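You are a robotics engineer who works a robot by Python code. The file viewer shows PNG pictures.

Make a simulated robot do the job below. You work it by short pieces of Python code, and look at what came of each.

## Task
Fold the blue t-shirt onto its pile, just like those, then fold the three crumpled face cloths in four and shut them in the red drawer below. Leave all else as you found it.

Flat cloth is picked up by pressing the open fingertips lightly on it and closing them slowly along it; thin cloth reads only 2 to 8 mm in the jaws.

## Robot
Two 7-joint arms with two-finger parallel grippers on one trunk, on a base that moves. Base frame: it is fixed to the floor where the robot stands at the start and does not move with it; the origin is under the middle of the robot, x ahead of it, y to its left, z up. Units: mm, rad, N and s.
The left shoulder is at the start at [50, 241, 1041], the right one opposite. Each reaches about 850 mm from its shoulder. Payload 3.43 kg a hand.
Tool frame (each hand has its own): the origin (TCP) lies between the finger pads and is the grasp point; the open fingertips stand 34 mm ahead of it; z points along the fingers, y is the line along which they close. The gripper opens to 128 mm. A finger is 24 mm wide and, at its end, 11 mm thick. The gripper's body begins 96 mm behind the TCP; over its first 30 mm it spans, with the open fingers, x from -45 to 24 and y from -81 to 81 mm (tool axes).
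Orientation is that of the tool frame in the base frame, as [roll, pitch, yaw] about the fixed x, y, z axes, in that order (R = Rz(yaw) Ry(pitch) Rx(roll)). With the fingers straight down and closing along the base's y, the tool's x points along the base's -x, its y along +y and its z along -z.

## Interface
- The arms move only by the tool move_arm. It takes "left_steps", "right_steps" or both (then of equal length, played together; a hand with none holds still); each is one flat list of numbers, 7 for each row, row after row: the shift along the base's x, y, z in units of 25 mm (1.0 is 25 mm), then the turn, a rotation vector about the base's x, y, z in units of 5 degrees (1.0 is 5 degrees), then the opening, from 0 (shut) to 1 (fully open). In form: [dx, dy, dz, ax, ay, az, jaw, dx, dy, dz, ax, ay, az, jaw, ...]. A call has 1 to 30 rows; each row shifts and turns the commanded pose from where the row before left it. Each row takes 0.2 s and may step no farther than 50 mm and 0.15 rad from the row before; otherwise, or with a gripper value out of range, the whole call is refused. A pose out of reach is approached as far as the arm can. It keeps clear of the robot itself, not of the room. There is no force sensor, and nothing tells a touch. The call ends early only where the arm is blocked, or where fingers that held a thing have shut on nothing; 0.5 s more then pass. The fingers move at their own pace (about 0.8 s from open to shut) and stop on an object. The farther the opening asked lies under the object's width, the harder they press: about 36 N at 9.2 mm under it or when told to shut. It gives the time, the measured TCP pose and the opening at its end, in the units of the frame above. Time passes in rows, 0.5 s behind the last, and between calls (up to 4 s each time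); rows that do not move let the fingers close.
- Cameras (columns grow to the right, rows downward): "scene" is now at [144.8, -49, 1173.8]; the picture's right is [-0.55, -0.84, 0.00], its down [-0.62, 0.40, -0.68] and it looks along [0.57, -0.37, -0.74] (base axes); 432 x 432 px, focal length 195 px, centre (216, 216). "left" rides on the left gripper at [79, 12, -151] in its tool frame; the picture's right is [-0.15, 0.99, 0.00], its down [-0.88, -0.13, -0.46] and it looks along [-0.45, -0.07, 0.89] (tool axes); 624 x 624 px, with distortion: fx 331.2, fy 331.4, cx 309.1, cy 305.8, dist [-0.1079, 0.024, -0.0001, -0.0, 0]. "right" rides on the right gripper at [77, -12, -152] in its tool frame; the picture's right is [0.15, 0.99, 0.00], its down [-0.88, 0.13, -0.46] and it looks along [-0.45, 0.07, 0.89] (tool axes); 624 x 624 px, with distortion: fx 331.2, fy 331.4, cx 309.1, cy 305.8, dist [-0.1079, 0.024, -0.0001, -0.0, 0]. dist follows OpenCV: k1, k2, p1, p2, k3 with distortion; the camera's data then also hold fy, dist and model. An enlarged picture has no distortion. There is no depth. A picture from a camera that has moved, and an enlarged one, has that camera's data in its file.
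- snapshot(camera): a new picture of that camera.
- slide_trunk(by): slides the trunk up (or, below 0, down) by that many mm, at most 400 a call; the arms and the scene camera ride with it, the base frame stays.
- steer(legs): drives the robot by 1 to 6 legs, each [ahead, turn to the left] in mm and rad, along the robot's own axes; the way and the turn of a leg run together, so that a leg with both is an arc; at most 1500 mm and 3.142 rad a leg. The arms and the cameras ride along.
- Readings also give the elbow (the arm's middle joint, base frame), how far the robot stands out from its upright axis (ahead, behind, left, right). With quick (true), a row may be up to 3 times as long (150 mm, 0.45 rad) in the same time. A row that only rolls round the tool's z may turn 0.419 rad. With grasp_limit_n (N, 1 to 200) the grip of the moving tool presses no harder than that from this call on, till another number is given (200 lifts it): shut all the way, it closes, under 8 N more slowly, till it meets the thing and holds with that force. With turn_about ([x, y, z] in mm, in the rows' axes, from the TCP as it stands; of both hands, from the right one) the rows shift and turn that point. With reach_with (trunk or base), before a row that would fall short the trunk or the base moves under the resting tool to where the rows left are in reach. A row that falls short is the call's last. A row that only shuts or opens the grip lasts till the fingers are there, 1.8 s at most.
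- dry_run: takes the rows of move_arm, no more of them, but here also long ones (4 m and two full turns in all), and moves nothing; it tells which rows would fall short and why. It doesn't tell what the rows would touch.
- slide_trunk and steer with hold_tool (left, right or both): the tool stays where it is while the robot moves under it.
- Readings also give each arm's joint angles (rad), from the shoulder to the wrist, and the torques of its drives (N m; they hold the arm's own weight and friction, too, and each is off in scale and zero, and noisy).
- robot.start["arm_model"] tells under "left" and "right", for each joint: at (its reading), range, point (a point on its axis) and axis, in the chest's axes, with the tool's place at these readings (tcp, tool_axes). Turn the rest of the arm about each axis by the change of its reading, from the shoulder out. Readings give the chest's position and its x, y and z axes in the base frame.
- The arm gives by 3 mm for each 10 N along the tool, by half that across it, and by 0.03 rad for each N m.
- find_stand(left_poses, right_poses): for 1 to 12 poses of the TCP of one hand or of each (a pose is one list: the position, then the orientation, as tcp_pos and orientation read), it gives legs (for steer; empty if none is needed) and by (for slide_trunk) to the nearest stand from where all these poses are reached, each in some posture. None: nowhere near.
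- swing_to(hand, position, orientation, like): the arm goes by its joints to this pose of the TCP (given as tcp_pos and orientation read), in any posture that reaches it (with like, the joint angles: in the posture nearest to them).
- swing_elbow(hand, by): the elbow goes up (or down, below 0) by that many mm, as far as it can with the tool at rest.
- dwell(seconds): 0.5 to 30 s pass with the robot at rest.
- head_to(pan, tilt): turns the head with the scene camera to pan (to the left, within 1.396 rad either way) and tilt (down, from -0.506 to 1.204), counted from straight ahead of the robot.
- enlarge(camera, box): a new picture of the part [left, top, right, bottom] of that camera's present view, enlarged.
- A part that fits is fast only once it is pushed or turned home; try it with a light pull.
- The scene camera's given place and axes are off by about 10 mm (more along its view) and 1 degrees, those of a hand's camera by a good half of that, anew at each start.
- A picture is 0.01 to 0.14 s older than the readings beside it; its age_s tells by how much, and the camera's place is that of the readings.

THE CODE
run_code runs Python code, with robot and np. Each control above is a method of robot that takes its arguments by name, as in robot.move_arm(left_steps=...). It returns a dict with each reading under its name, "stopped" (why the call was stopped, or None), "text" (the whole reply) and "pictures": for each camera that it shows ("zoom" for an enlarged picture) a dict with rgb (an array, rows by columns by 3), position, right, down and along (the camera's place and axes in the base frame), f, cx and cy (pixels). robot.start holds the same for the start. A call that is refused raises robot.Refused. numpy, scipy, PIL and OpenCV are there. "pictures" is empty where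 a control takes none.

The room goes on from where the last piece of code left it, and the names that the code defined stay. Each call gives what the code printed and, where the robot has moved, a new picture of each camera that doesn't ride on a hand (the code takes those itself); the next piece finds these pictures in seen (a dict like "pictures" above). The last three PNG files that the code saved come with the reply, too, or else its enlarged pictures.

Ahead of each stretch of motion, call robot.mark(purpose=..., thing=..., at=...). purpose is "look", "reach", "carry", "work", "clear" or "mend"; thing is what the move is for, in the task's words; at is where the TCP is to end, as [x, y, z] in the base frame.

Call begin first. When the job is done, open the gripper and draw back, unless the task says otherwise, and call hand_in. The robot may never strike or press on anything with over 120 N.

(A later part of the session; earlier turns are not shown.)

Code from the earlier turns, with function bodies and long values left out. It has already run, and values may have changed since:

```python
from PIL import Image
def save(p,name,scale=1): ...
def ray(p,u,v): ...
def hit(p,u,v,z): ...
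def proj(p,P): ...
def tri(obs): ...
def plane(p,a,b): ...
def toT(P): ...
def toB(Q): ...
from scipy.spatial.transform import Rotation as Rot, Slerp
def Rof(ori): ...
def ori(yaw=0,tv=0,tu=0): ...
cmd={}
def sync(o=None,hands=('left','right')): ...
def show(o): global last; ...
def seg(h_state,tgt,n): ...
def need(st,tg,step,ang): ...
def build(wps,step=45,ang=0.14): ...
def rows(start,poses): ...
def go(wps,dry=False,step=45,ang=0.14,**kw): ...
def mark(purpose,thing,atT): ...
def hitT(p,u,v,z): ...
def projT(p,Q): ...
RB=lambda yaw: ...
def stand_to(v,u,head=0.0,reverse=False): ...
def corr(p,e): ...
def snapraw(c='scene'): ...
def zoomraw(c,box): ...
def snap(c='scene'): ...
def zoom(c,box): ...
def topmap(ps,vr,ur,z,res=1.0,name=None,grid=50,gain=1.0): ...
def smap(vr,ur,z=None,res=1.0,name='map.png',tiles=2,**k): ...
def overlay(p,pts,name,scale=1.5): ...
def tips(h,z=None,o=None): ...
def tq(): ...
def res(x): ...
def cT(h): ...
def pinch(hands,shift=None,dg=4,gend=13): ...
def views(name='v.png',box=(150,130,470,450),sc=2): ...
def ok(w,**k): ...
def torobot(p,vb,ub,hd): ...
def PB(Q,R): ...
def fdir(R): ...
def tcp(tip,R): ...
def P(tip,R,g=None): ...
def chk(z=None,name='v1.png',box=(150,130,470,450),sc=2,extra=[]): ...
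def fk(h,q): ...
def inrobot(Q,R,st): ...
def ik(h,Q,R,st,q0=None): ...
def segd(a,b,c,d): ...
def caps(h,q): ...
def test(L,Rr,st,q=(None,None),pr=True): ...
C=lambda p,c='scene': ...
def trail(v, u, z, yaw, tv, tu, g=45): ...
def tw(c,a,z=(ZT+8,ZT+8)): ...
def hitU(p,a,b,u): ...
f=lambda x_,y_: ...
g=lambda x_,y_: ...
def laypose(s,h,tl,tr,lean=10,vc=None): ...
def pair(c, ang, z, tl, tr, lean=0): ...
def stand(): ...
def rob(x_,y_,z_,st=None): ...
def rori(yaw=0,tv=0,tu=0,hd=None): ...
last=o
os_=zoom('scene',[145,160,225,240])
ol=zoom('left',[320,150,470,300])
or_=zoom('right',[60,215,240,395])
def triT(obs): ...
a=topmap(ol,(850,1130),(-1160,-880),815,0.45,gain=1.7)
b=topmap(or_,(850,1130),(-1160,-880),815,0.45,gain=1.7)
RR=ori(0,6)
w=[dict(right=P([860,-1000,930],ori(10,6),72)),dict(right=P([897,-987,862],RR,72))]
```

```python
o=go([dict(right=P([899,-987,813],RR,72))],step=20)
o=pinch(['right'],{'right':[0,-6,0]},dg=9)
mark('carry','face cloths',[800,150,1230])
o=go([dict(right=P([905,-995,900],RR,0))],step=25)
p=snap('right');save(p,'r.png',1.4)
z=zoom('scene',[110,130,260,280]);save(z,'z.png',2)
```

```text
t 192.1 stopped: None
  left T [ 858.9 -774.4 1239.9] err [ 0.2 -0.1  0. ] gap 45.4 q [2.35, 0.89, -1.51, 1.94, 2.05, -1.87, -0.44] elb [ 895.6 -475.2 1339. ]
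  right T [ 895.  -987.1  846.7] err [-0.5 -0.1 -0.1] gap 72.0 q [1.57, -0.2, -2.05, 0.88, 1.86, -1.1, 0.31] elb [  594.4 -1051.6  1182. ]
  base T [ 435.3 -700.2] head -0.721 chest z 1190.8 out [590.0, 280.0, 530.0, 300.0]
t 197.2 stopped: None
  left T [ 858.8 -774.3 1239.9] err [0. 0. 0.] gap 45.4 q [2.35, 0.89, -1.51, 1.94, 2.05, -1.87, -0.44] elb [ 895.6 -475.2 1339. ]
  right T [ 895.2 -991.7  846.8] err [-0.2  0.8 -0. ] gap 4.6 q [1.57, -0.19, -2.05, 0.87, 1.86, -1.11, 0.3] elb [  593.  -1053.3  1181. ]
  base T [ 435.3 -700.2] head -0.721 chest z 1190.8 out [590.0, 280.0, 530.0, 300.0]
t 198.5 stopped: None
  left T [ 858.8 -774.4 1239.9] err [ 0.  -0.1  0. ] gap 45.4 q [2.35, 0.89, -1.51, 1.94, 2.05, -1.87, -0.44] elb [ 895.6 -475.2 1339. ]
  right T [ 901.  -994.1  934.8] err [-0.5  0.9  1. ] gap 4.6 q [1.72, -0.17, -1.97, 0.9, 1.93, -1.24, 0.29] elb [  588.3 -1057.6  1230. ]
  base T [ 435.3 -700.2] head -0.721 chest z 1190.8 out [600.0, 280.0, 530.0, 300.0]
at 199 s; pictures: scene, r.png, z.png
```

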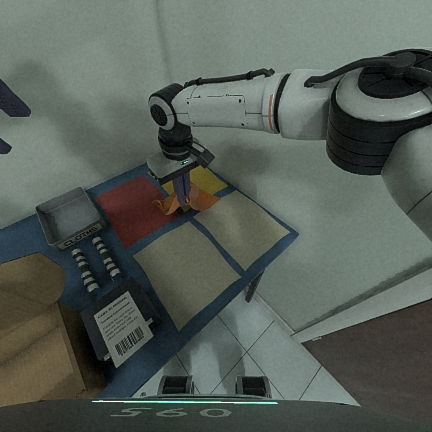

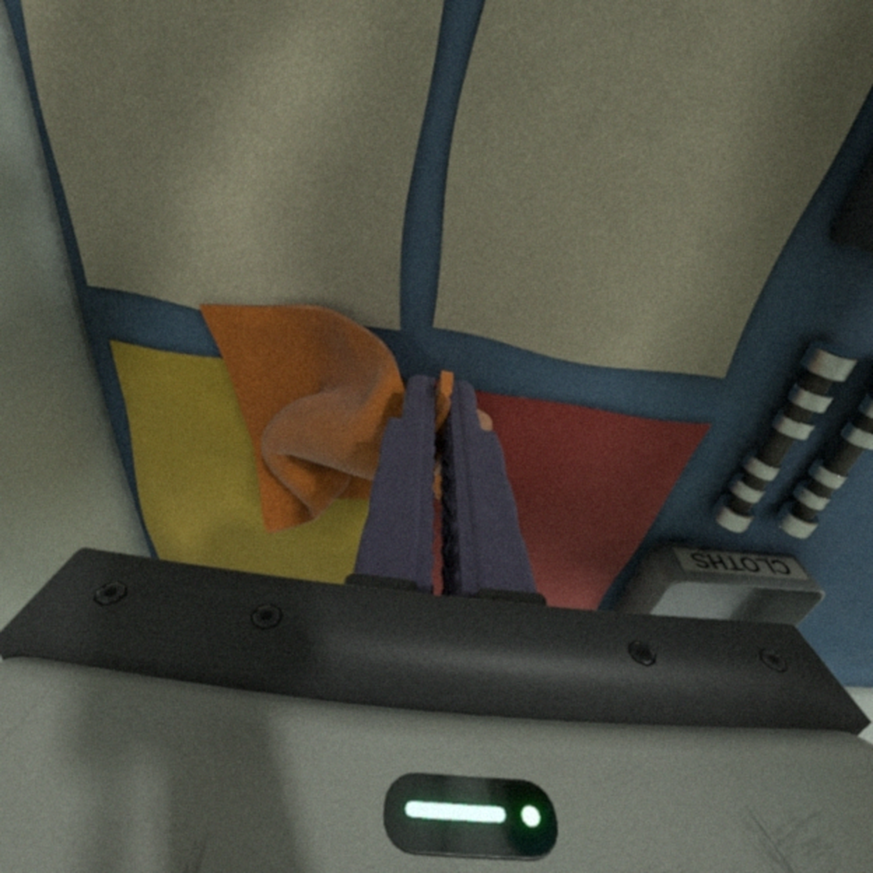

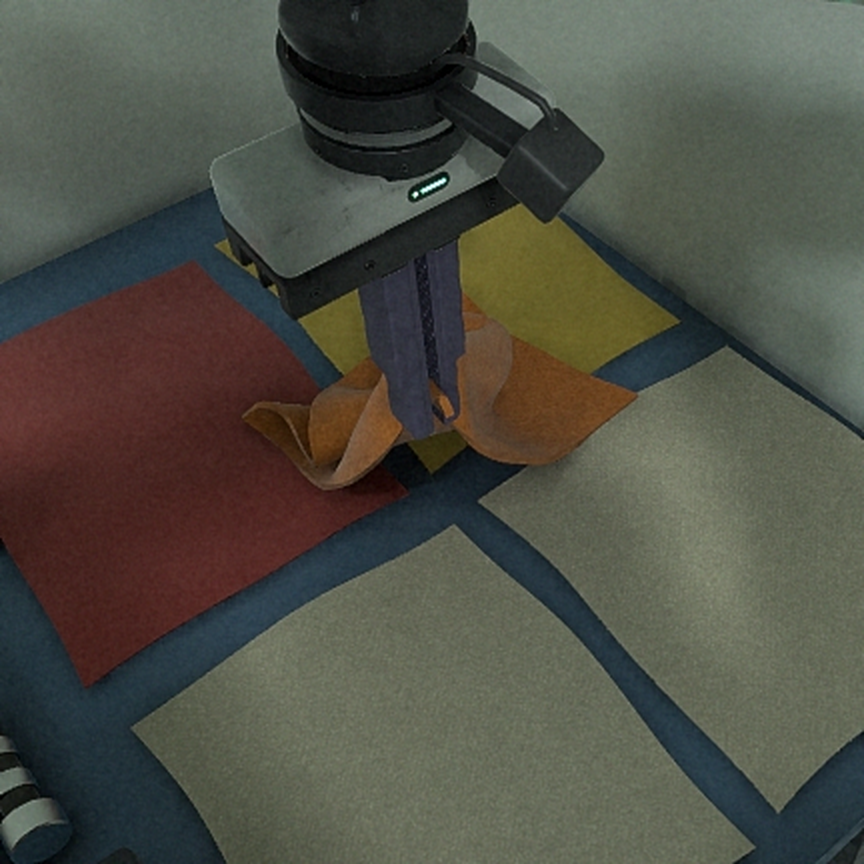

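```python
w=[dict(right=P([930,-1010,1080],ori(0,14),0)),dict(right=P([880,-1010,1230],rori(30,24),0)),dict(right=P(rob(430,-70,1280),rori(30,28),0))]
if ok(w):
    o=go(w,step=40)
    s=snap();save(s,'s.png',2.2)
    views('v1.png',box=(0,0,624,460),sc=1.2)
```

```text
13 rows every row is in reach
t 201.9 stopped: None
  left T [ 858.9 -774.5 1239.9] err [ 0.1 -0.2  0. ] gap 45.4 q [2.35, 0.89, -1.51, 1.94, 2.05, -1.86, -0.44] elb [ 896.5 -474.8 1339. ]
  right T [  699.5 -1026.5  1309.8] err [-0.6 -0.4 -0.2] gap 4.6 q [2.62, 0.41, -1.75, 1.63, 2.09, -1.6, 0.67] elb [  359.8 -1089.4  1443. ]
  base T [ 435.3 -700.2] head -0.721 chest z 1191.3 out [440.0, 280.0, 530.0, 410.0]
at 203 s; pictures: scene, s.png, v1.png
```

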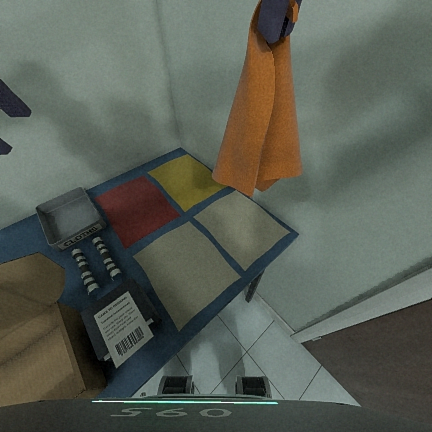

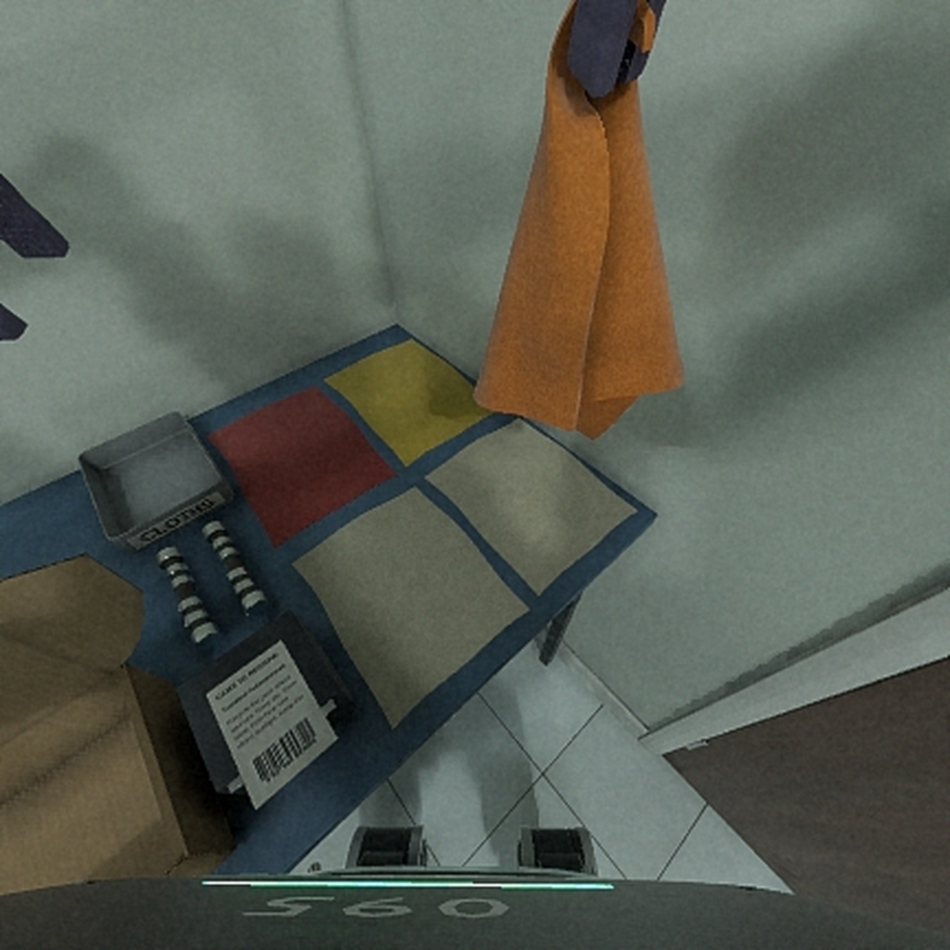

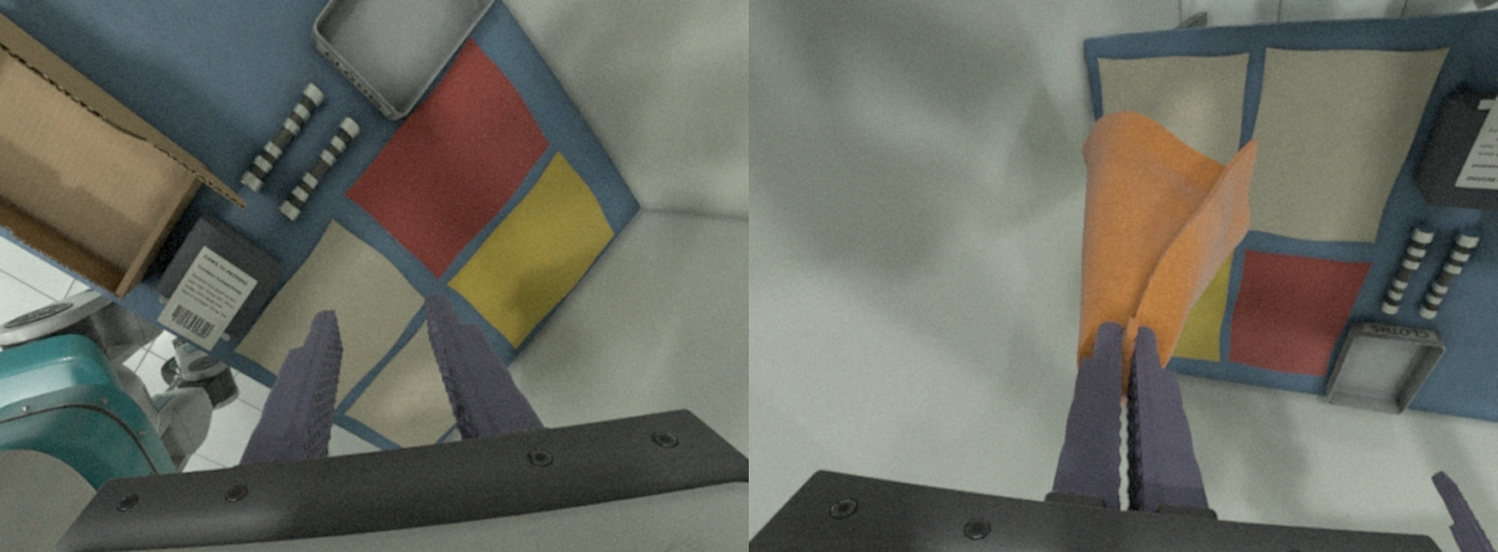

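```python
rr=snap('right')
Xc,r_=triT([(s,577/2.2,432/2.2),(rr,(1254-749)/1.2,140/1.2)]);print('C',Xc,r_,np.linalg.norm(Xc-np.array(rob(430,-70,1280))))
o_,d=ray(s,597/2.2,439/2.2);o_=toT(o_);d=toT(d)
for t in(450,500,550,600): X=o_+d*t;print(X,np.linalg.norm(X-np.array(rob(430,-70,1280))))
```

```text
C [ 660. -990. 1121.] [3.7, 3.7] 173.6847554463332
[  697.8 -1100.1  1003.1] 284.41225446881174
[  714.  -1131.6   967.9] 326.26588927904623
[  730.2 -1163.2   932.6] 370.146633811604
[  746.4 -1194.7   897.4] 415.41260276630567
at 207 s; pictures: none, as the robot has not moved
```

```python
o=robot.steer(legs=[[-250,0],[0,2.285]]); sync(o); show(o)
sa=snap()
v,u,hd,_=stand()
print(stand_to(250,-25,np.radians(32)))
o=robot.steer(legs=stand_to(250,-25,np.radians(32))+[[92,0]]); sync(o); show(o)
s=snap();save(s,'s.png',2.2);save(sa,'sa.png',2)
```

```text
t 215.2 stopped: None
  left T [  31.9 -160.1 1239.8] err [0. 0. 0.] gap 45.4 q [2.34, 0.89, -1.51, 1.94, 2.05, -1.86, -0.44] elb [-220.9 -324.6 1339. ]
  right T [ 326.7 -119.1 1310.1] err [0. 0. 0.] gap 4.6 q [2.62, 0.41, -1.74, 1.64, 2.08, -1.6, 0.67] elb [ 594.7 -337.9 1443. ]
  base T [ 248.9 -534.3] head 1.559 chest z 1191.3 out [440.0, 280.0, 530.0, 410.0]
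[[0, 0.00972922565937262], [509.2795805824863, 0], [0, -1.010223865021187]]
t 222.2 stopped: None
  left T [ 510.5  425.3 1239.6] err [0. 0. 0.] gap 45.4 q [2.34, 0.89, -1.51, 1.94, 2.05, -1.87, -0.44] elb [ 233.4  544.3 1339. ]
  right T [ 708.2  202.5 1309.7] err [0. 0. 0.] gap 4.4 q [2.62, 0.41, -1.74, 1.64, 2.08, -1.6, 0.67] elb [ 674.5 -142.1 1443. ]
  base T [319.4  42.8] head 0.569 chest z 1191.3 out [440.0, 280.0, 530.0, 410.0]
at 222 s; pictures: scene, s.png, sa.png
```

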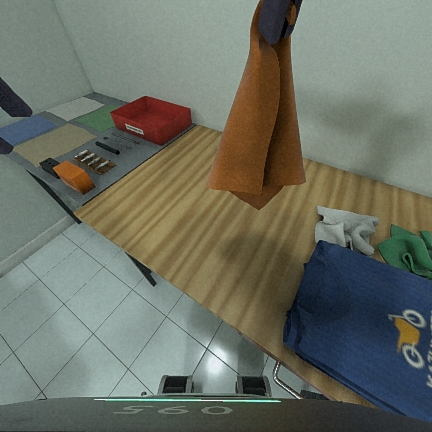

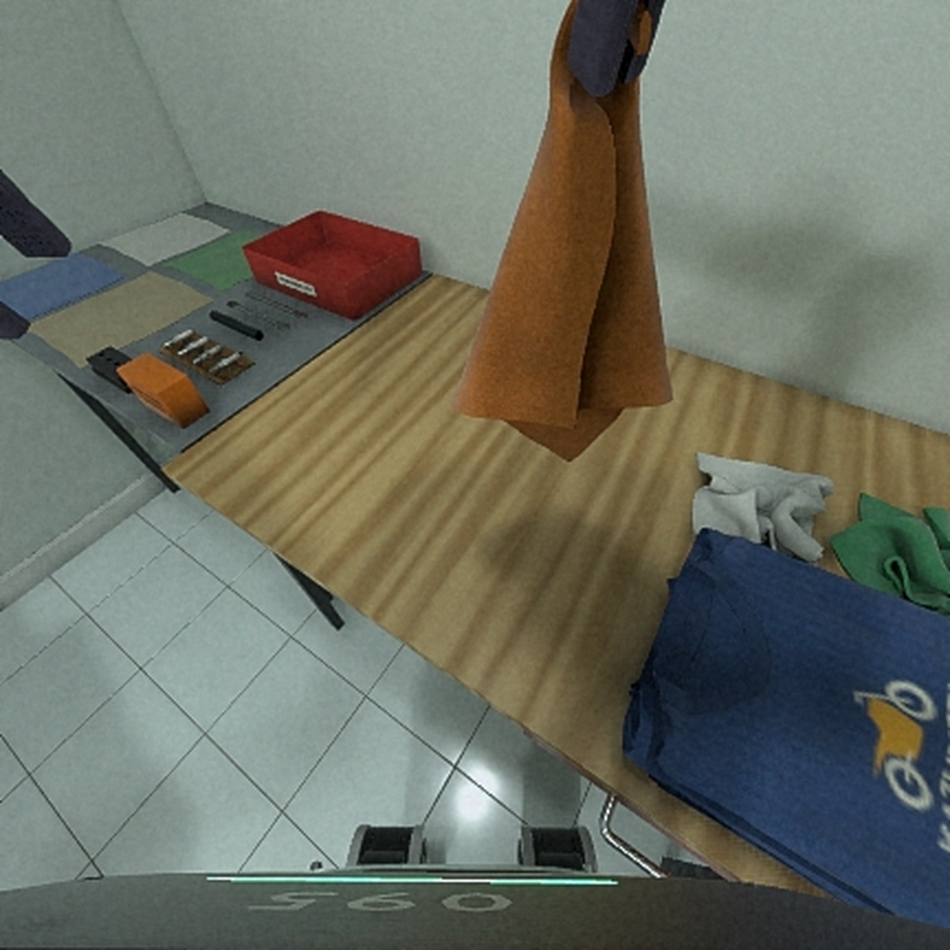

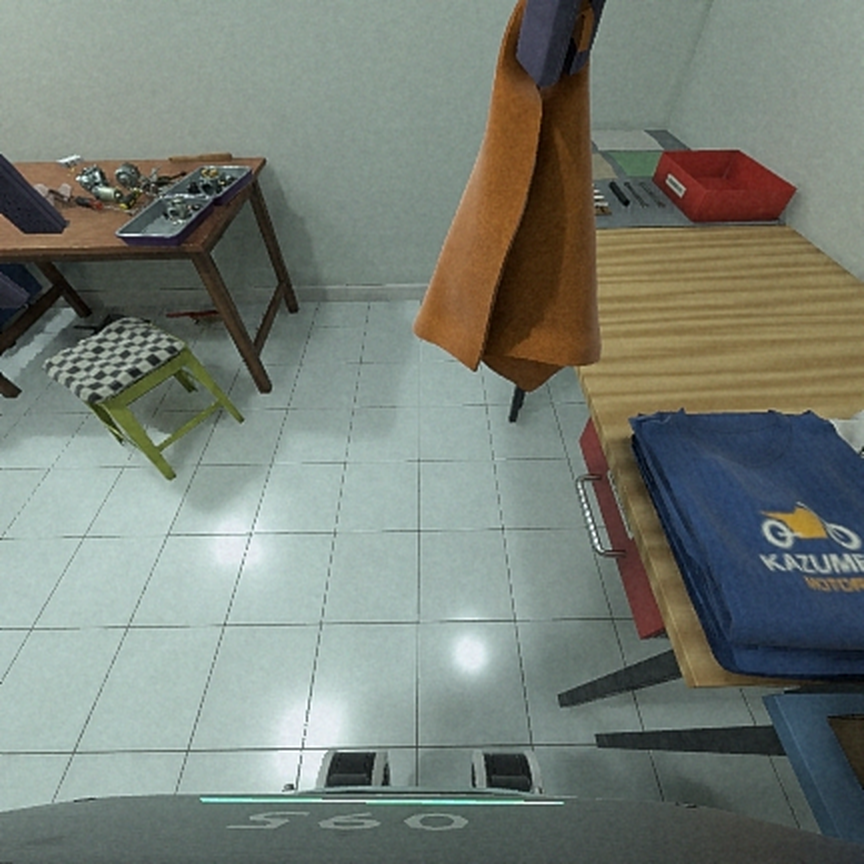

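```python
hs=zoom('scene',[170,40,350,220]);save(hs,'a.png',2)
hr=zoom('right',[240,70,480,310]);save(hr,'b.png',1.4)
```

```text
at 227 s; pictures: a.png, b.png
```

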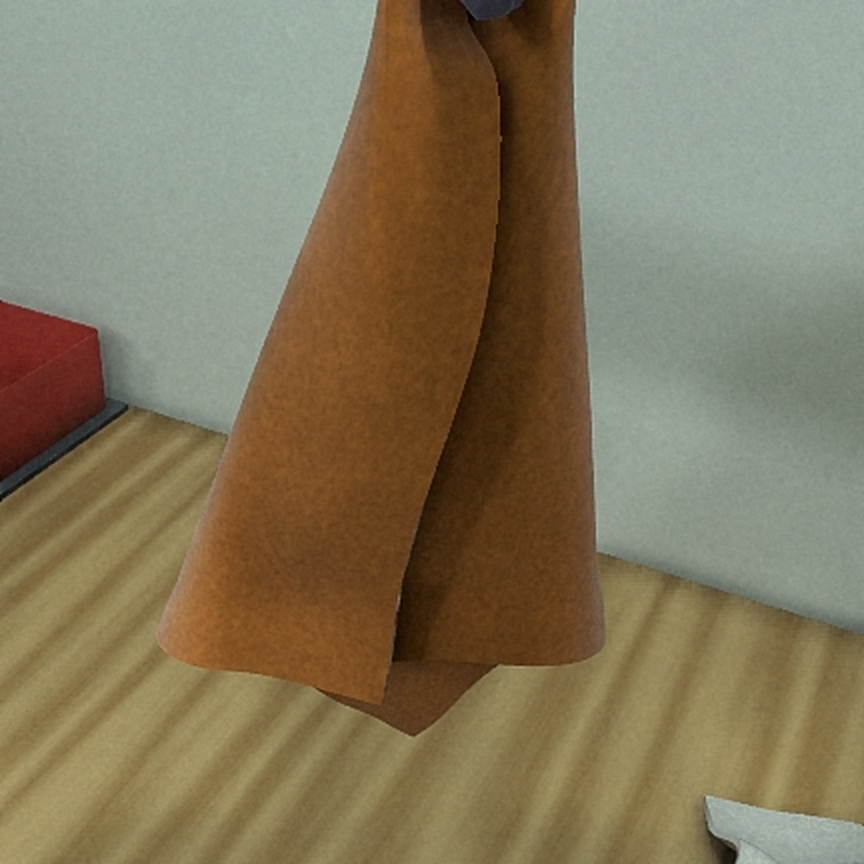

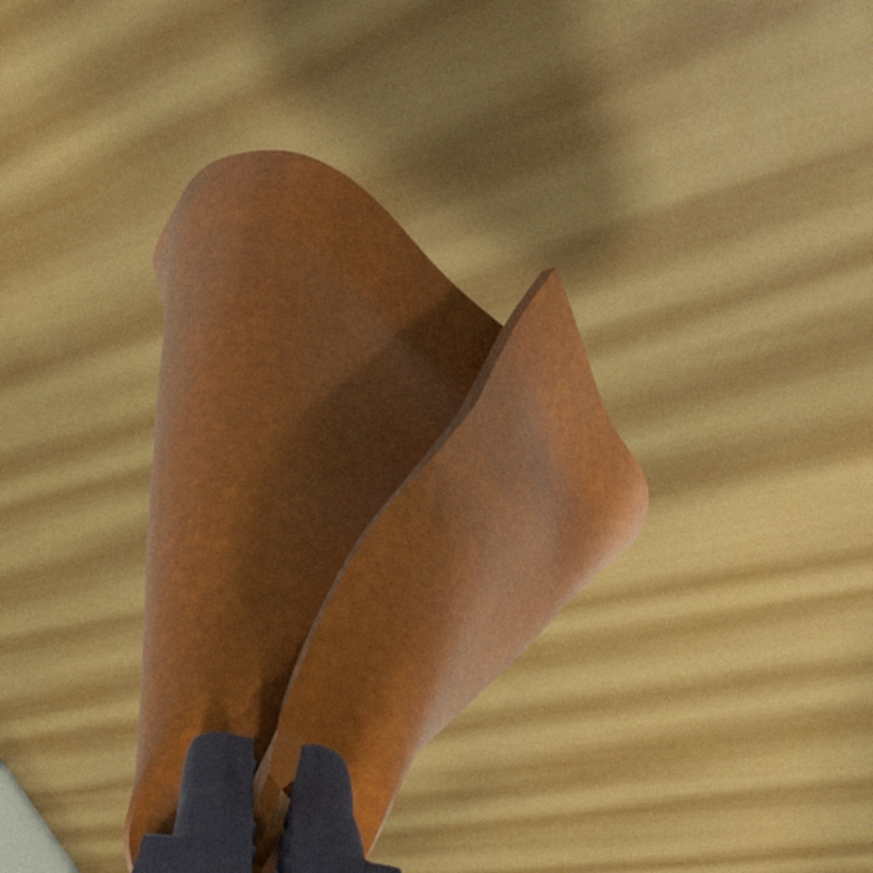

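```python
def toR(Q,st=None):
    v,u,hd,_=st or stand();return Rot.from_euler('z',-hd,degrees=True).apply(np.array(Q,float)-[v,u,0])
def match(p1,pt,p2,poly):
    poly=np.array(poly,float);t=np.linspace(0,len(poly)-1,200);xy=np.stack([np.interp(t,range(len(poly)),poly[:,k]) for k in(0,1)],1)
    best=min(((tri([(p1,*pt),(p2,*q)])) for q in xy),key=lambda a:sum(a[1]));return toT(best[0]),best[1]
X,r_=triT([(hs,384/2,702/2),(hr,553/1.4,268/1.4)]);print('C',toR(X),r_)
edge=np.array([(553,268),(505,330),(465,410),(400,490),(350,555),(310,630),(285,700),(265,770)])/1.4
for pt in[(393,640),(405,570),(430,490),(465,380),(492,270),(500,150)]:
    X,r_=match(hs,(pt[0]/2,pt[1]/2),hr,edge);print('up',toR(X),r_)
low=np.array([(553,268),(575,330),(600,405),(630,450),(648,490)])/1.4
for pt in[(320,687),(260,672),(200,667),(160,645)]:
    X,r_=match(hs,(pt[0]/2,pt[1]/2),hr,low);print('low',toR(X),r_)
back=np.array([(500,325),(440,270),(380,205),(330,165),(270,150),(200,172),(157,250)])/1.4
for pt in[(420,661),(500,664),(570,663),(603,645)]:
    X,r_=match(hs,(pt[0]/2,pt[1]/2),hr,back);print('back',toR(X),r_)
print('tips',toR(cT('right')+34*fdir(cmd['right'][1])),toR(toT(last['right_tcp_pos'])))
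```

```text
C [ 395.7  -68.2 1101.4] [3.4, 3.4]
up [ 415.7  -68.9 1113.7] [0.1, 0.1]
up [ 418.   -69.6 1140. ] [0.1, 0.1]
up [ 420.3  -73.5 1166.4] [0.1, 0.1]
up [ 422.6  -78.2 1197.9] [0.1, 0.1]
up [ 425.3  -80.4 1224.1] [0.1, 0.1]
up [ 431.4  -78.3 1247.7] [0.1, 0.1]
low [ 405.8  -44.3 1101.6] [0.0, 0.0]
low [ 411.6  -23.8 1103.4] [0.0, 0.0]
low [ 420.1   -3.7 1097.4] [1.3, 1.3]
low [ 422.7    3.5 1100. ] [9.4, 9.4]
back [ 410.3  -78.2 1109. ] [0.1, 0.1]
back [ 410.5 -105.5 1107.4] [0.0, 0.0]
back [ 411.4 -129.7 1106.9] [0.0, 0.0]
back [ 413.9 -139.7 1112.6] [0.0, 0.0]
tips [ 429.5  -75.  1279.7] [ 413.6  -74.9 1309.7]
at 227 s; pictures: none, as the robot has not moved
```

```python
def hor(az,el=0,roll=0):
    "fingers point along azimuth az (robot frame), el deg above level; camera underneath at roll 0"
    return Rot.from_euler('z',stand()[2]+az,degrees=True)*ori(roll,90+el)
RLh=hor(-20,-8)
mark('reach','face cloths',rob(500,60,1010))
w=[dict(left=P(rob(440,230,1120),rori(-50,45),40),right=P(rob(490,-20,1230),rori(-15,22),0)),
   dict(left=P(rob(465,110,1025),RLh,36),right=P(rob(545,25,1190),rori(-60,16),0))]
if ok(w+[dict(left=P(rob(565,50,1010),RLh,36))]):
    o=go(w,step=30)
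    o=robot.dwell(seconds=1.0)
    views('v1.png',box=(0,0,624,460),sc=1.2)
```

```text
18 rows left hand would fall short: row 8, 9, 10, 11, 12, 13, 14, 15 (row 8: joint 4 at its end (1 is at the shoulder); short by 11.0 mm and 0.07 rad; another posture of the arm reaches the last pose; with reach_with the robot looks for a place from which the rows are in reach)
at 227 s; pictures: scene
```

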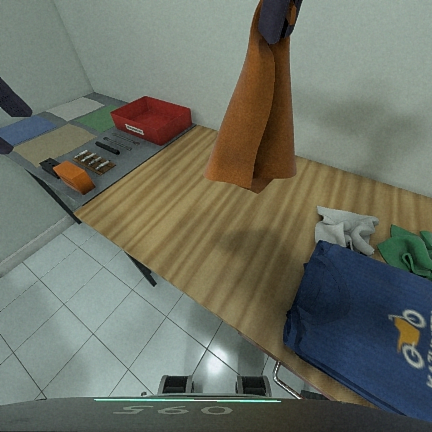

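```python
RLh=hor(-40,-8)
w=[dict(left=P(rob(480,200,1130),rori(-60,35,-25),40),right=P(rob(490,-30,1230),rori(-25,22),0)),
   dict(left=P(rob(510,100,1025),RLh,36),right=P(rob(555,10,1190),rori(-80,18),0))]
if ok(w+[dict(left=P(rob(600,20,1010),RLh,36))]):
    o=go(w,step=30)
    o=robot.dwell(seconds=1.0)
    views('v1.png',box=(0,0,624,460),sc=1.2)
```

```text
17 rows every row is in reach
t 230.8 stopped: None
  left T [ 662.4  405.7 1030.3] err [ 0.7 -0.4  0.6] gap 36.2 q [0.82, 1.2, -1.25, 2.29, -0.39, -0.37, 1.56] elb [ 162.1  562.1 1107. ]
  right T [ 772.7  344.  1222.2] err [ 0.  -0.5 -0.1] gap 4.6 q [2.39, -0.04, -2.09, 1.02, 2.28, -1.43, 2.27] elb [ 660.   10. 1410.]
  base T [319.7  43. ] head 0.569 chest z 1191.1 out [580.0, 280.0, 590.0, 300.0]
at 232 s; pictures: scene, v1.png
```

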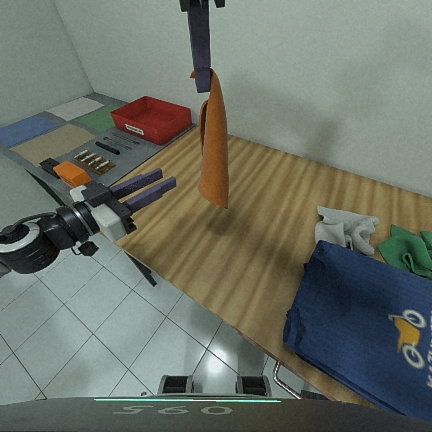

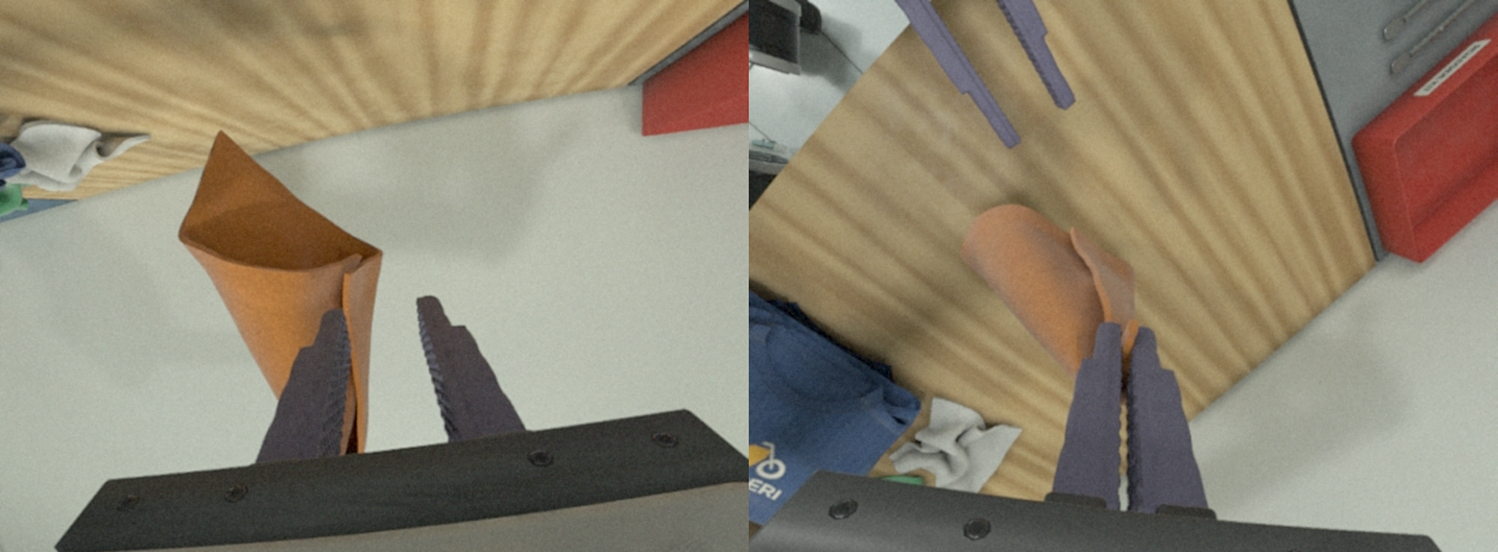

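```python
hl=zoom('left',[130,90,390,350]);save(hl,'a.png',1.5)
hr=zoom('right',[170,140,350,320]);save(hr,'b.png',1.5)
hs=zoom('scene',[150,80,290,220]);save(hs,'c.png',2)
```

```text
at 234 s; pictures: a.png, b.png, c.png
```

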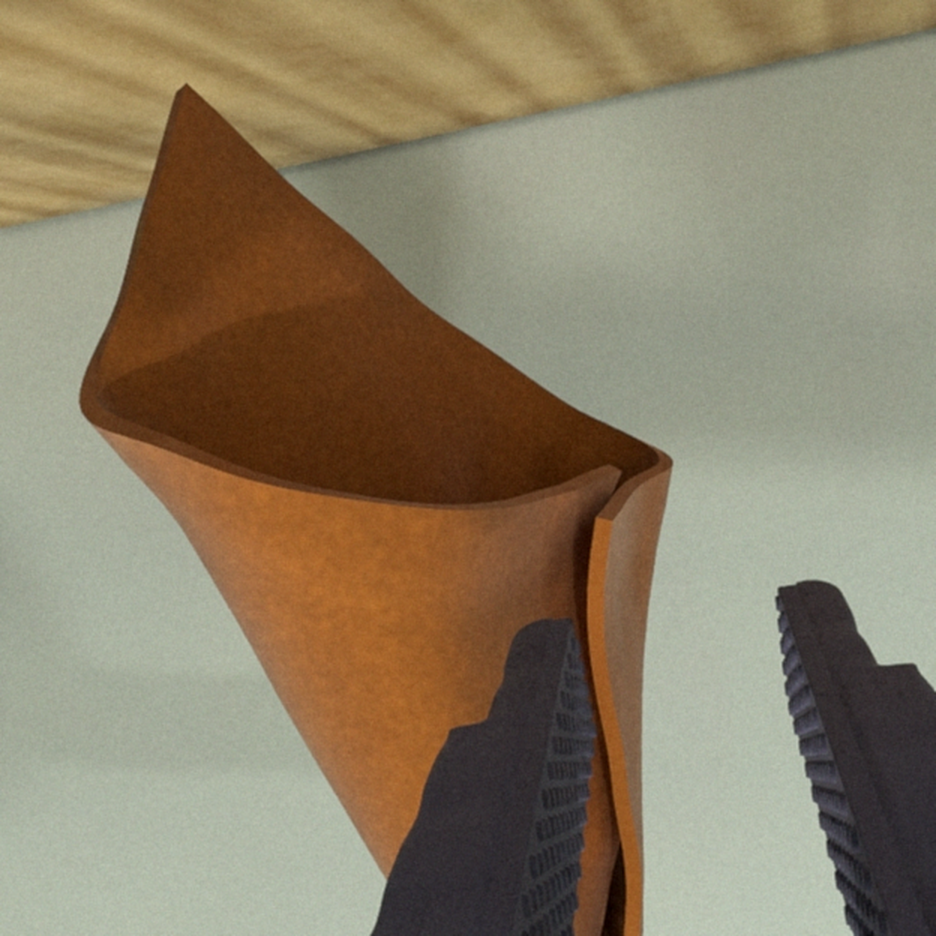

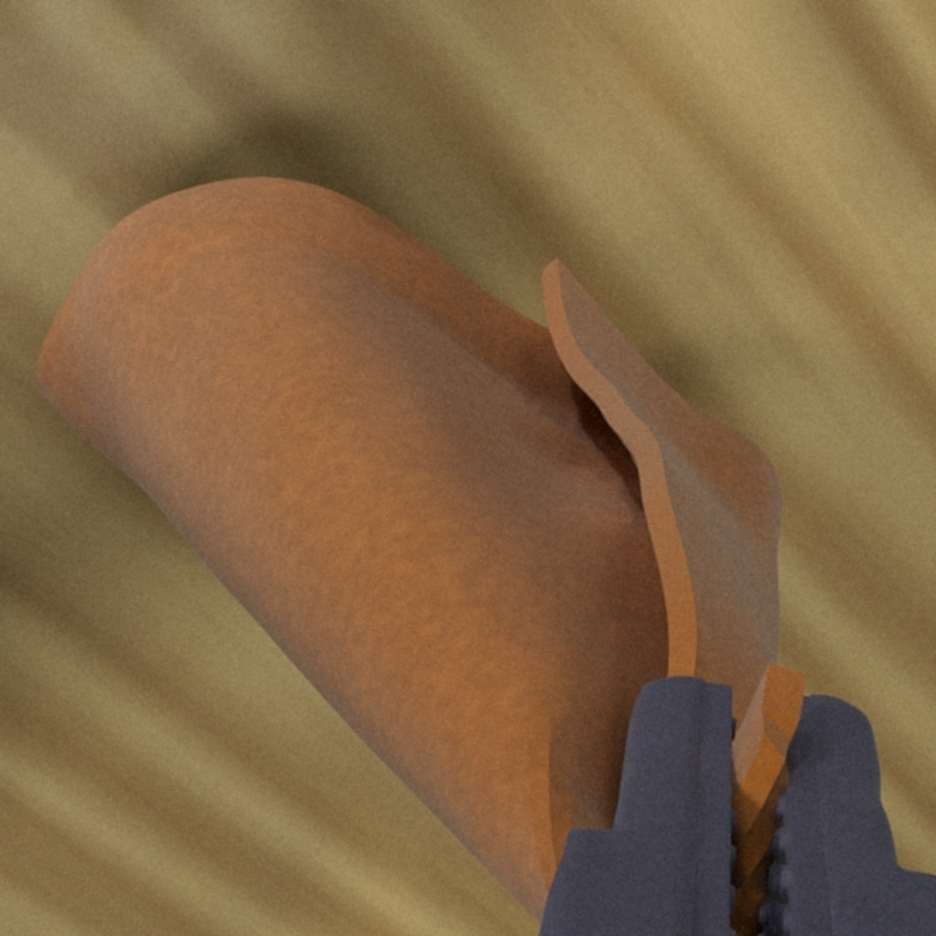

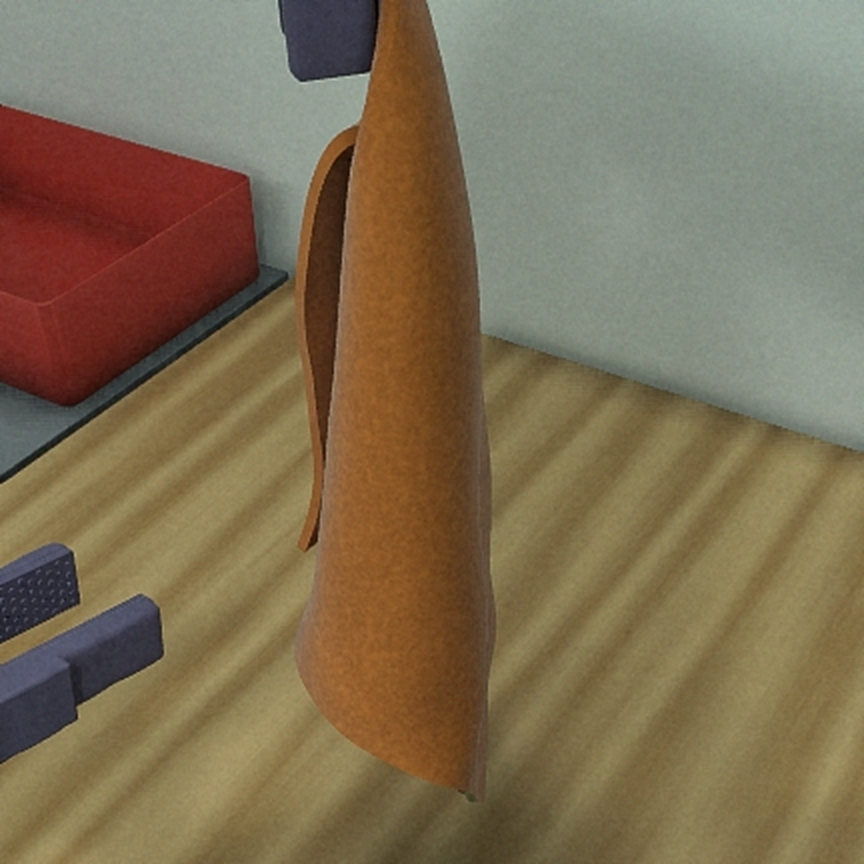

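```python
X,r_=triT([(hl,604/1.5,518/1.5),(hr,551/1.5,263/1.5)]);print('C',toR(X),r_);XC=toR(X)
X,r_=triT([(hl,604/1.5,518/1.5),(hr,551/1.5,263/1.5),(hs,304/2,549/2)]);print('C3',toR(X),r_)
edge=np.array([(551,263),(558,325),(580,368),(620,415),(648,455),(665,530),(680,610),(683,675)])/1.5
for pt in[(598,570),(598,640),(608,700),(620,770),(630,860)]:
    X,r_=match(hl,(pt[0]/1.5,pt[1]/1.5),hr,edge);print('up',toR(X),r_)
low=np.array([(556,263),(610,330),(680,395),(745,435),(775,470)])/1.5
for pt in[(620,493),(640,475),(665,460)]:
    X,r_=match(hl,(pt[0]/1.5,pt[1]/1.5),hr,low);print('low',toR(X),r_)
inn=np.array([(545,328),(480,285),(400,228),(330,190),(260,178),(190,188),(120,222)])/1.5
for pt in[(520,503),(450,505),(350,495),(250,472)]:
    X,r_=match(hl,(pt[0]/1.5,pt[1]/1.5),hr,inn);print('inner',toR(X),r_)
print([toR(t) for t in tips('left')])
print('check fingertips',hitT(hs,160/2,655/2,1013),[toR(t) for t in tips('right')])
```

```text
C [ 563.1   34.1 1004.7] [0.1, 0.1]
C3 [ 563.4   34.2 1005.5] [0.8, 0.6, 1.2]
up [ 562.    30.3 1017.5] [0.0, 0.0]
up [ 559.    29.1 1035.2] [0.0, 0.0]
up [ 553.7   34.5 1049.5] [0.0, 0.0]
up [ 547.7   40.7 1066. ] [0.0, 0.0]
up [ 541.3   45.3 1087.8] [0.0, 0.0]
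low [ 582.6   22.6 1001.1] [0.0, 0.0]
low [601.2  13.8 998.7] [0.0, 0.0]
low [618.6   8.8 996.8] [0.0, 0.0]
inner [542.3  27.5 997. ] [0.0, 0.0]
inner [516.8  33.4 993.3] [0.0, 0.0]
inner [496.4  27.1 987.3] [0.0, 0.0]
inner [482.2  14.9 979.6] [0.0, 0.0]
[array([ 499.7,   84.4, 1037.6]), array([ 522.9,  112.2, 1037.6]), array([ 497.2,   86.4, 1013.8]), array([ 520.4,  114.2, 1013.8])]
check fingertips [ 690.9  379.4 1013. ] [array([ 554.3,   -2.6, 1189.8]), array([ 558.6,   -1.8, 1191.2]), array([ 550.3,   21. , 1188.6]), array([ 554.6,   21.8, 1190. ])]
at 234 s; pictures: none, as the robot has not moved
```

```python
RLh=hor(-32,-5)
w=[dict(left=P(rob(528,65,1062),RLh,30)),dict(left=P(rob(572,38,1062),RLh,30))]
w2=[dict(left=P(rob(591,28,1017),RLh,30))]
if ok(w+w2):
    o=go(w,step=18)
    views('v1.png',box=(130,110,470,400),sc=2.1)
```

```text
6 rows every row is in reach
t 235.5 stopped: None
  left T [ 747.6  382.2 1064.9] err [ 0.4 -0.7 -0.1] gap 30.4 q [1.0, 0.85, -1.32, 2.17, -0.22, -0.72, 1.39] elb [ 270.3  557.3 1076. ]
  right T [ 772.5  344.  1222.5] err [-0.2 -0.5  0.2] gap 4.6 q [2.39, -0.04, -2.09, 1.02, 2.28, -1.43, 2.27] elb [ 660.4    9.  1410. ]
  base T [319.7  43. ] head 0.569 chest z 1191.2 out [590.0, 280.0, 520.0, 300.0]
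at 236 s; pictures: scene, v1.png
```

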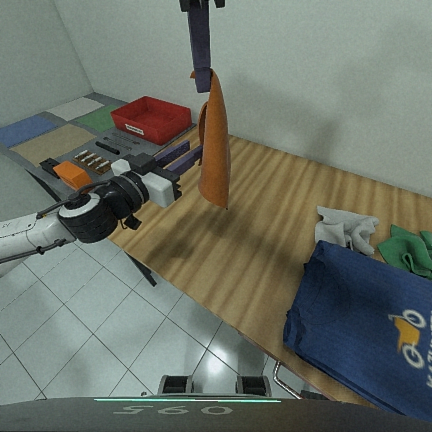

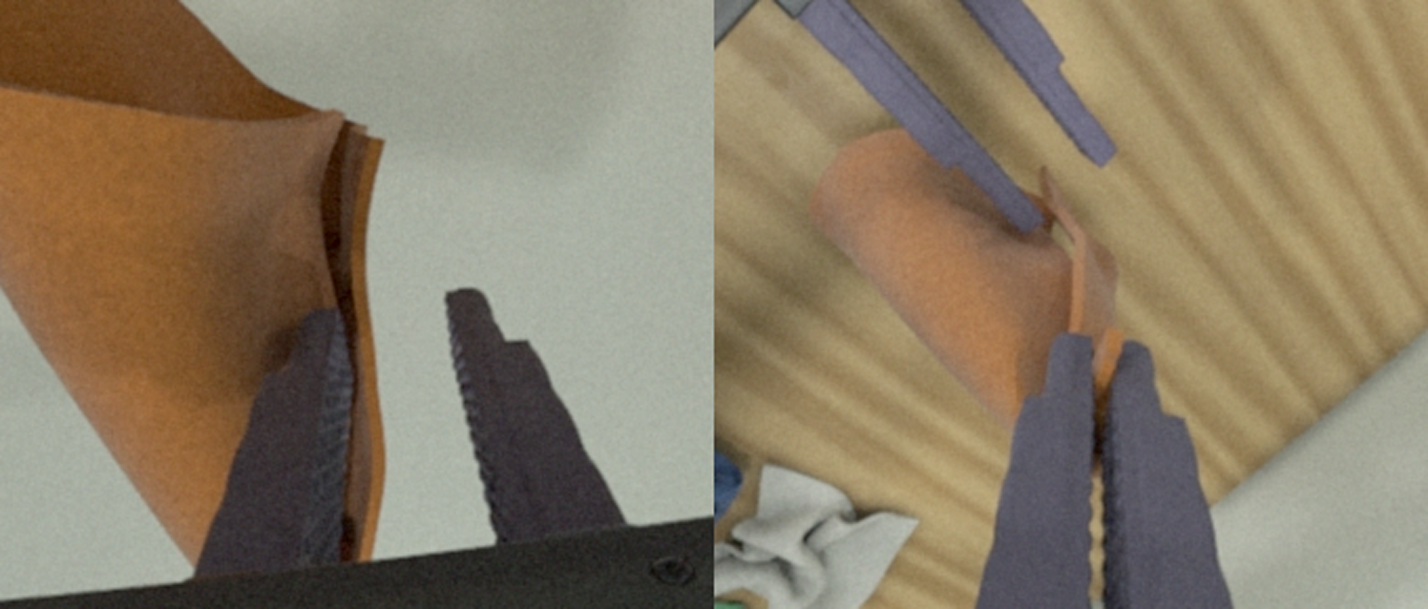

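```python
o=go([dict(left=P(rob(590,30,1018),RLh,30))],step=15)
views('v1.png',box=(130,110,470,400),sc=2.1)
hl=zoom('left',[200,150,400,350]);save(hl,'a.png',1.3)
hr=zoom('right',[190,140,370,320]);save(hr,'b.png',1.3)
```

```text
t 238.3 stopped: None
  left T [ 767.1  385.2 1020.3] err [ 0.4 -0.7 -0.7] gap 30.4 q [0.91, 0.78, -1.32, 2.04, -0.38, -0.64, 1.46] elb [ 278.1  544.3 1051. ]
  right T [ 772.5  344.1 1222.6] err [-0.1 -0.5  0.3] gap 4.6 q [2.39, -0.04, -2.09, 1.02, 2.28, -1.43, 2.27] elb [ 660.4    9.  1410. ]
  base T [319.7  43. ] head 0.569 chest z 1191.5 out [610.0, 280.0, 510.0, 300.0]
at 239 s; pictures: scene, v1.png, a.png, b.png
```

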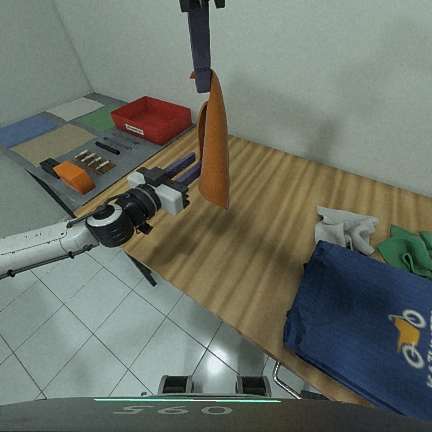

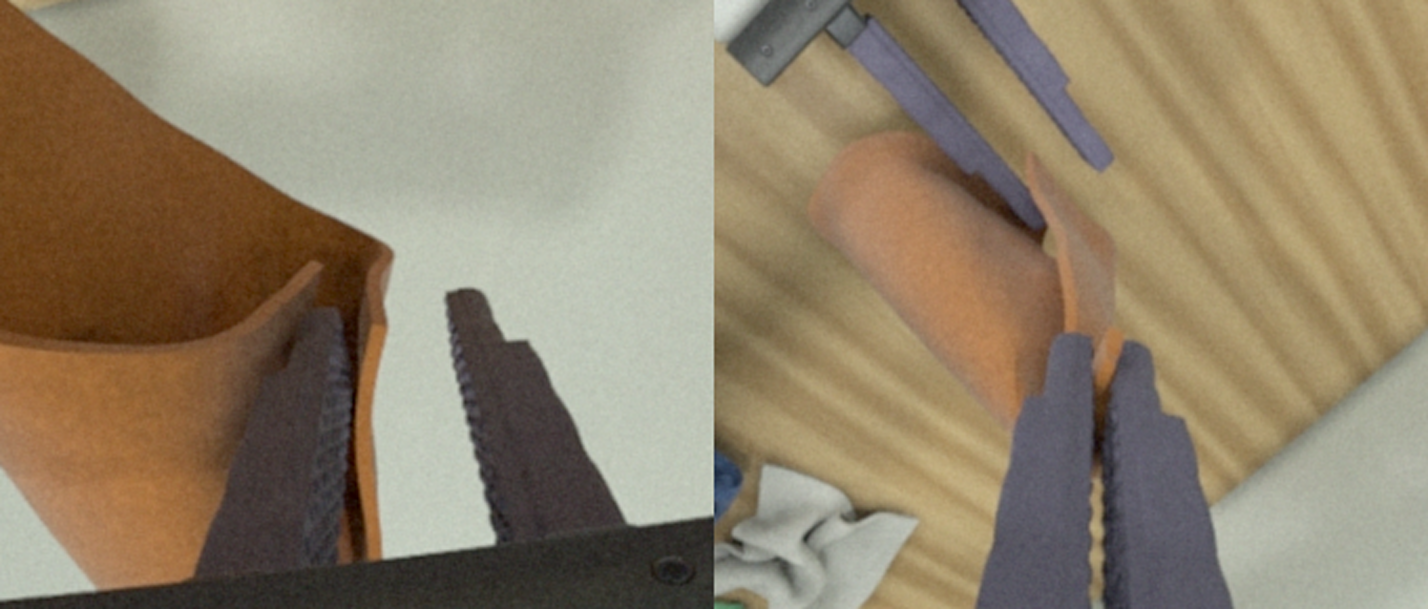

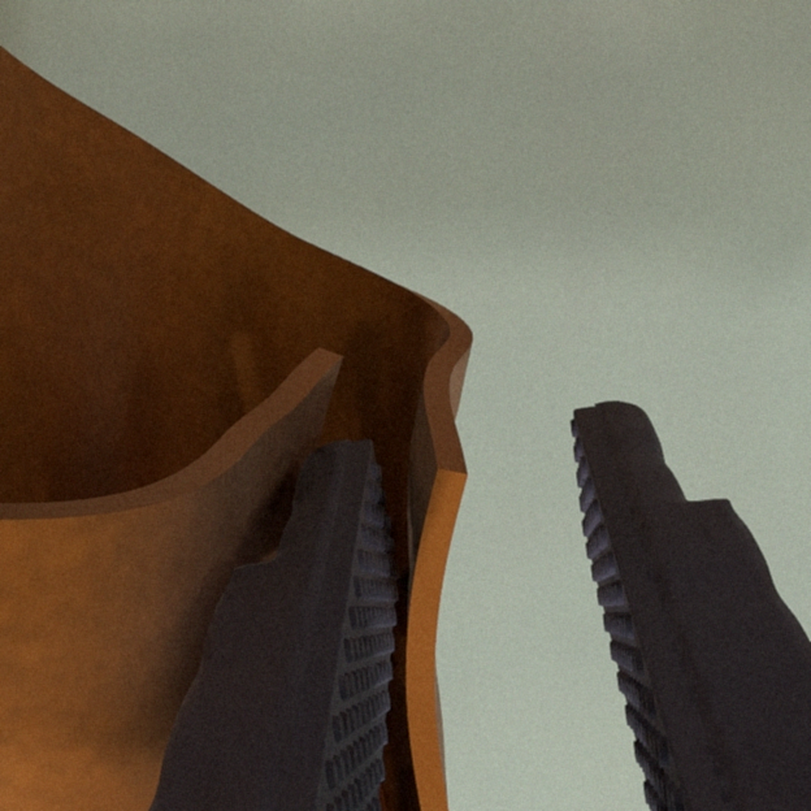

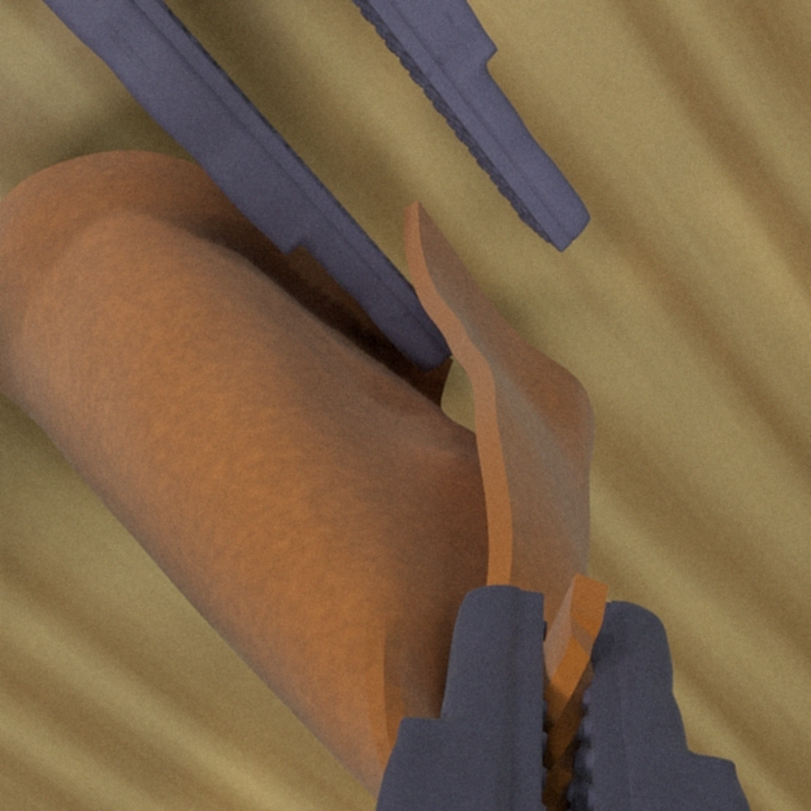

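```python
mark('work','face cloths',rob(490,215,1110))
o=go([dict(left=P(rob(587,25,1018),RLh,0),n=4)])
w=[dict(left=P(rob(575,110,1050),hor(-45,-35),0),right=P(rob(535,15,1165),rori(-35,16),0)),
   dict(left=P(rob(530,180,1075),rori(-72,22,-12),0),right=P(rob(510,30,1120),rori(10,13),0)),
   dict(left=P(rob(490,218,1080),rori(-90,10),0),right=P(rob(490,42,1080),rori(45,10),0))]
if o['left_finger_gap']>1.5 and ok(w):
    o=go(w,step=30)
    o=robot.dwell(seconds=0.5)
    views('v1.png',box=(0,0,624,460),sc=1.2)
    hs=zoom('scene',[60,90,260,290]);save(hs,'c.png',2)
```

```text
t 239.8 stopped: None
  left T [ 767.9  380.  1020.7] err [ 1.  -0.1 -0.3] gap 2.9 q [0.91, 0.77, -1.32, 2.04, -0.38, -0.66, 1.45] elb [ 282.1  542.8 1049. ]
  right T [ 772.7  344.  1222.4] err [ 0.  -0.5  0.1] gap 4.6 q [2.39, -0.04, -2.09, 1.02, 2.28, -1.43, 2.27] elb [ 660.4    9.  1410. ]
  base T [319.7  43. ] head 0.569 chest z 1191.4 out [600.0, 280.0, 510.0, 300.0]
17 rows every row is in reach
t 243.7 stopped: None
  left T [ 611.2  487.1 1113.7] err [ 1.2 -0.5  0.2] gap 2.8 q [2.25, 0.74, -1.98, 1.73, 1.92, -1.47, -0.68] elb [ 286.4  540.4 1336. ]
  right T [ 704.6  339.2 1113.5] err [-0.3 -0.1  0. ] gap 4.4 q [2.15, 0.02, -1.86, 1.31, 2.04, -1.43, 0.41] elb [ 706.1   19.4 1356. ]
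  base T [319.7  43. ] head 0.569 chest z 1191.5 out [530.0, 280.0, 510.0, 300.0]
at 245 s; pictures: scene, v1.png, c.png
```

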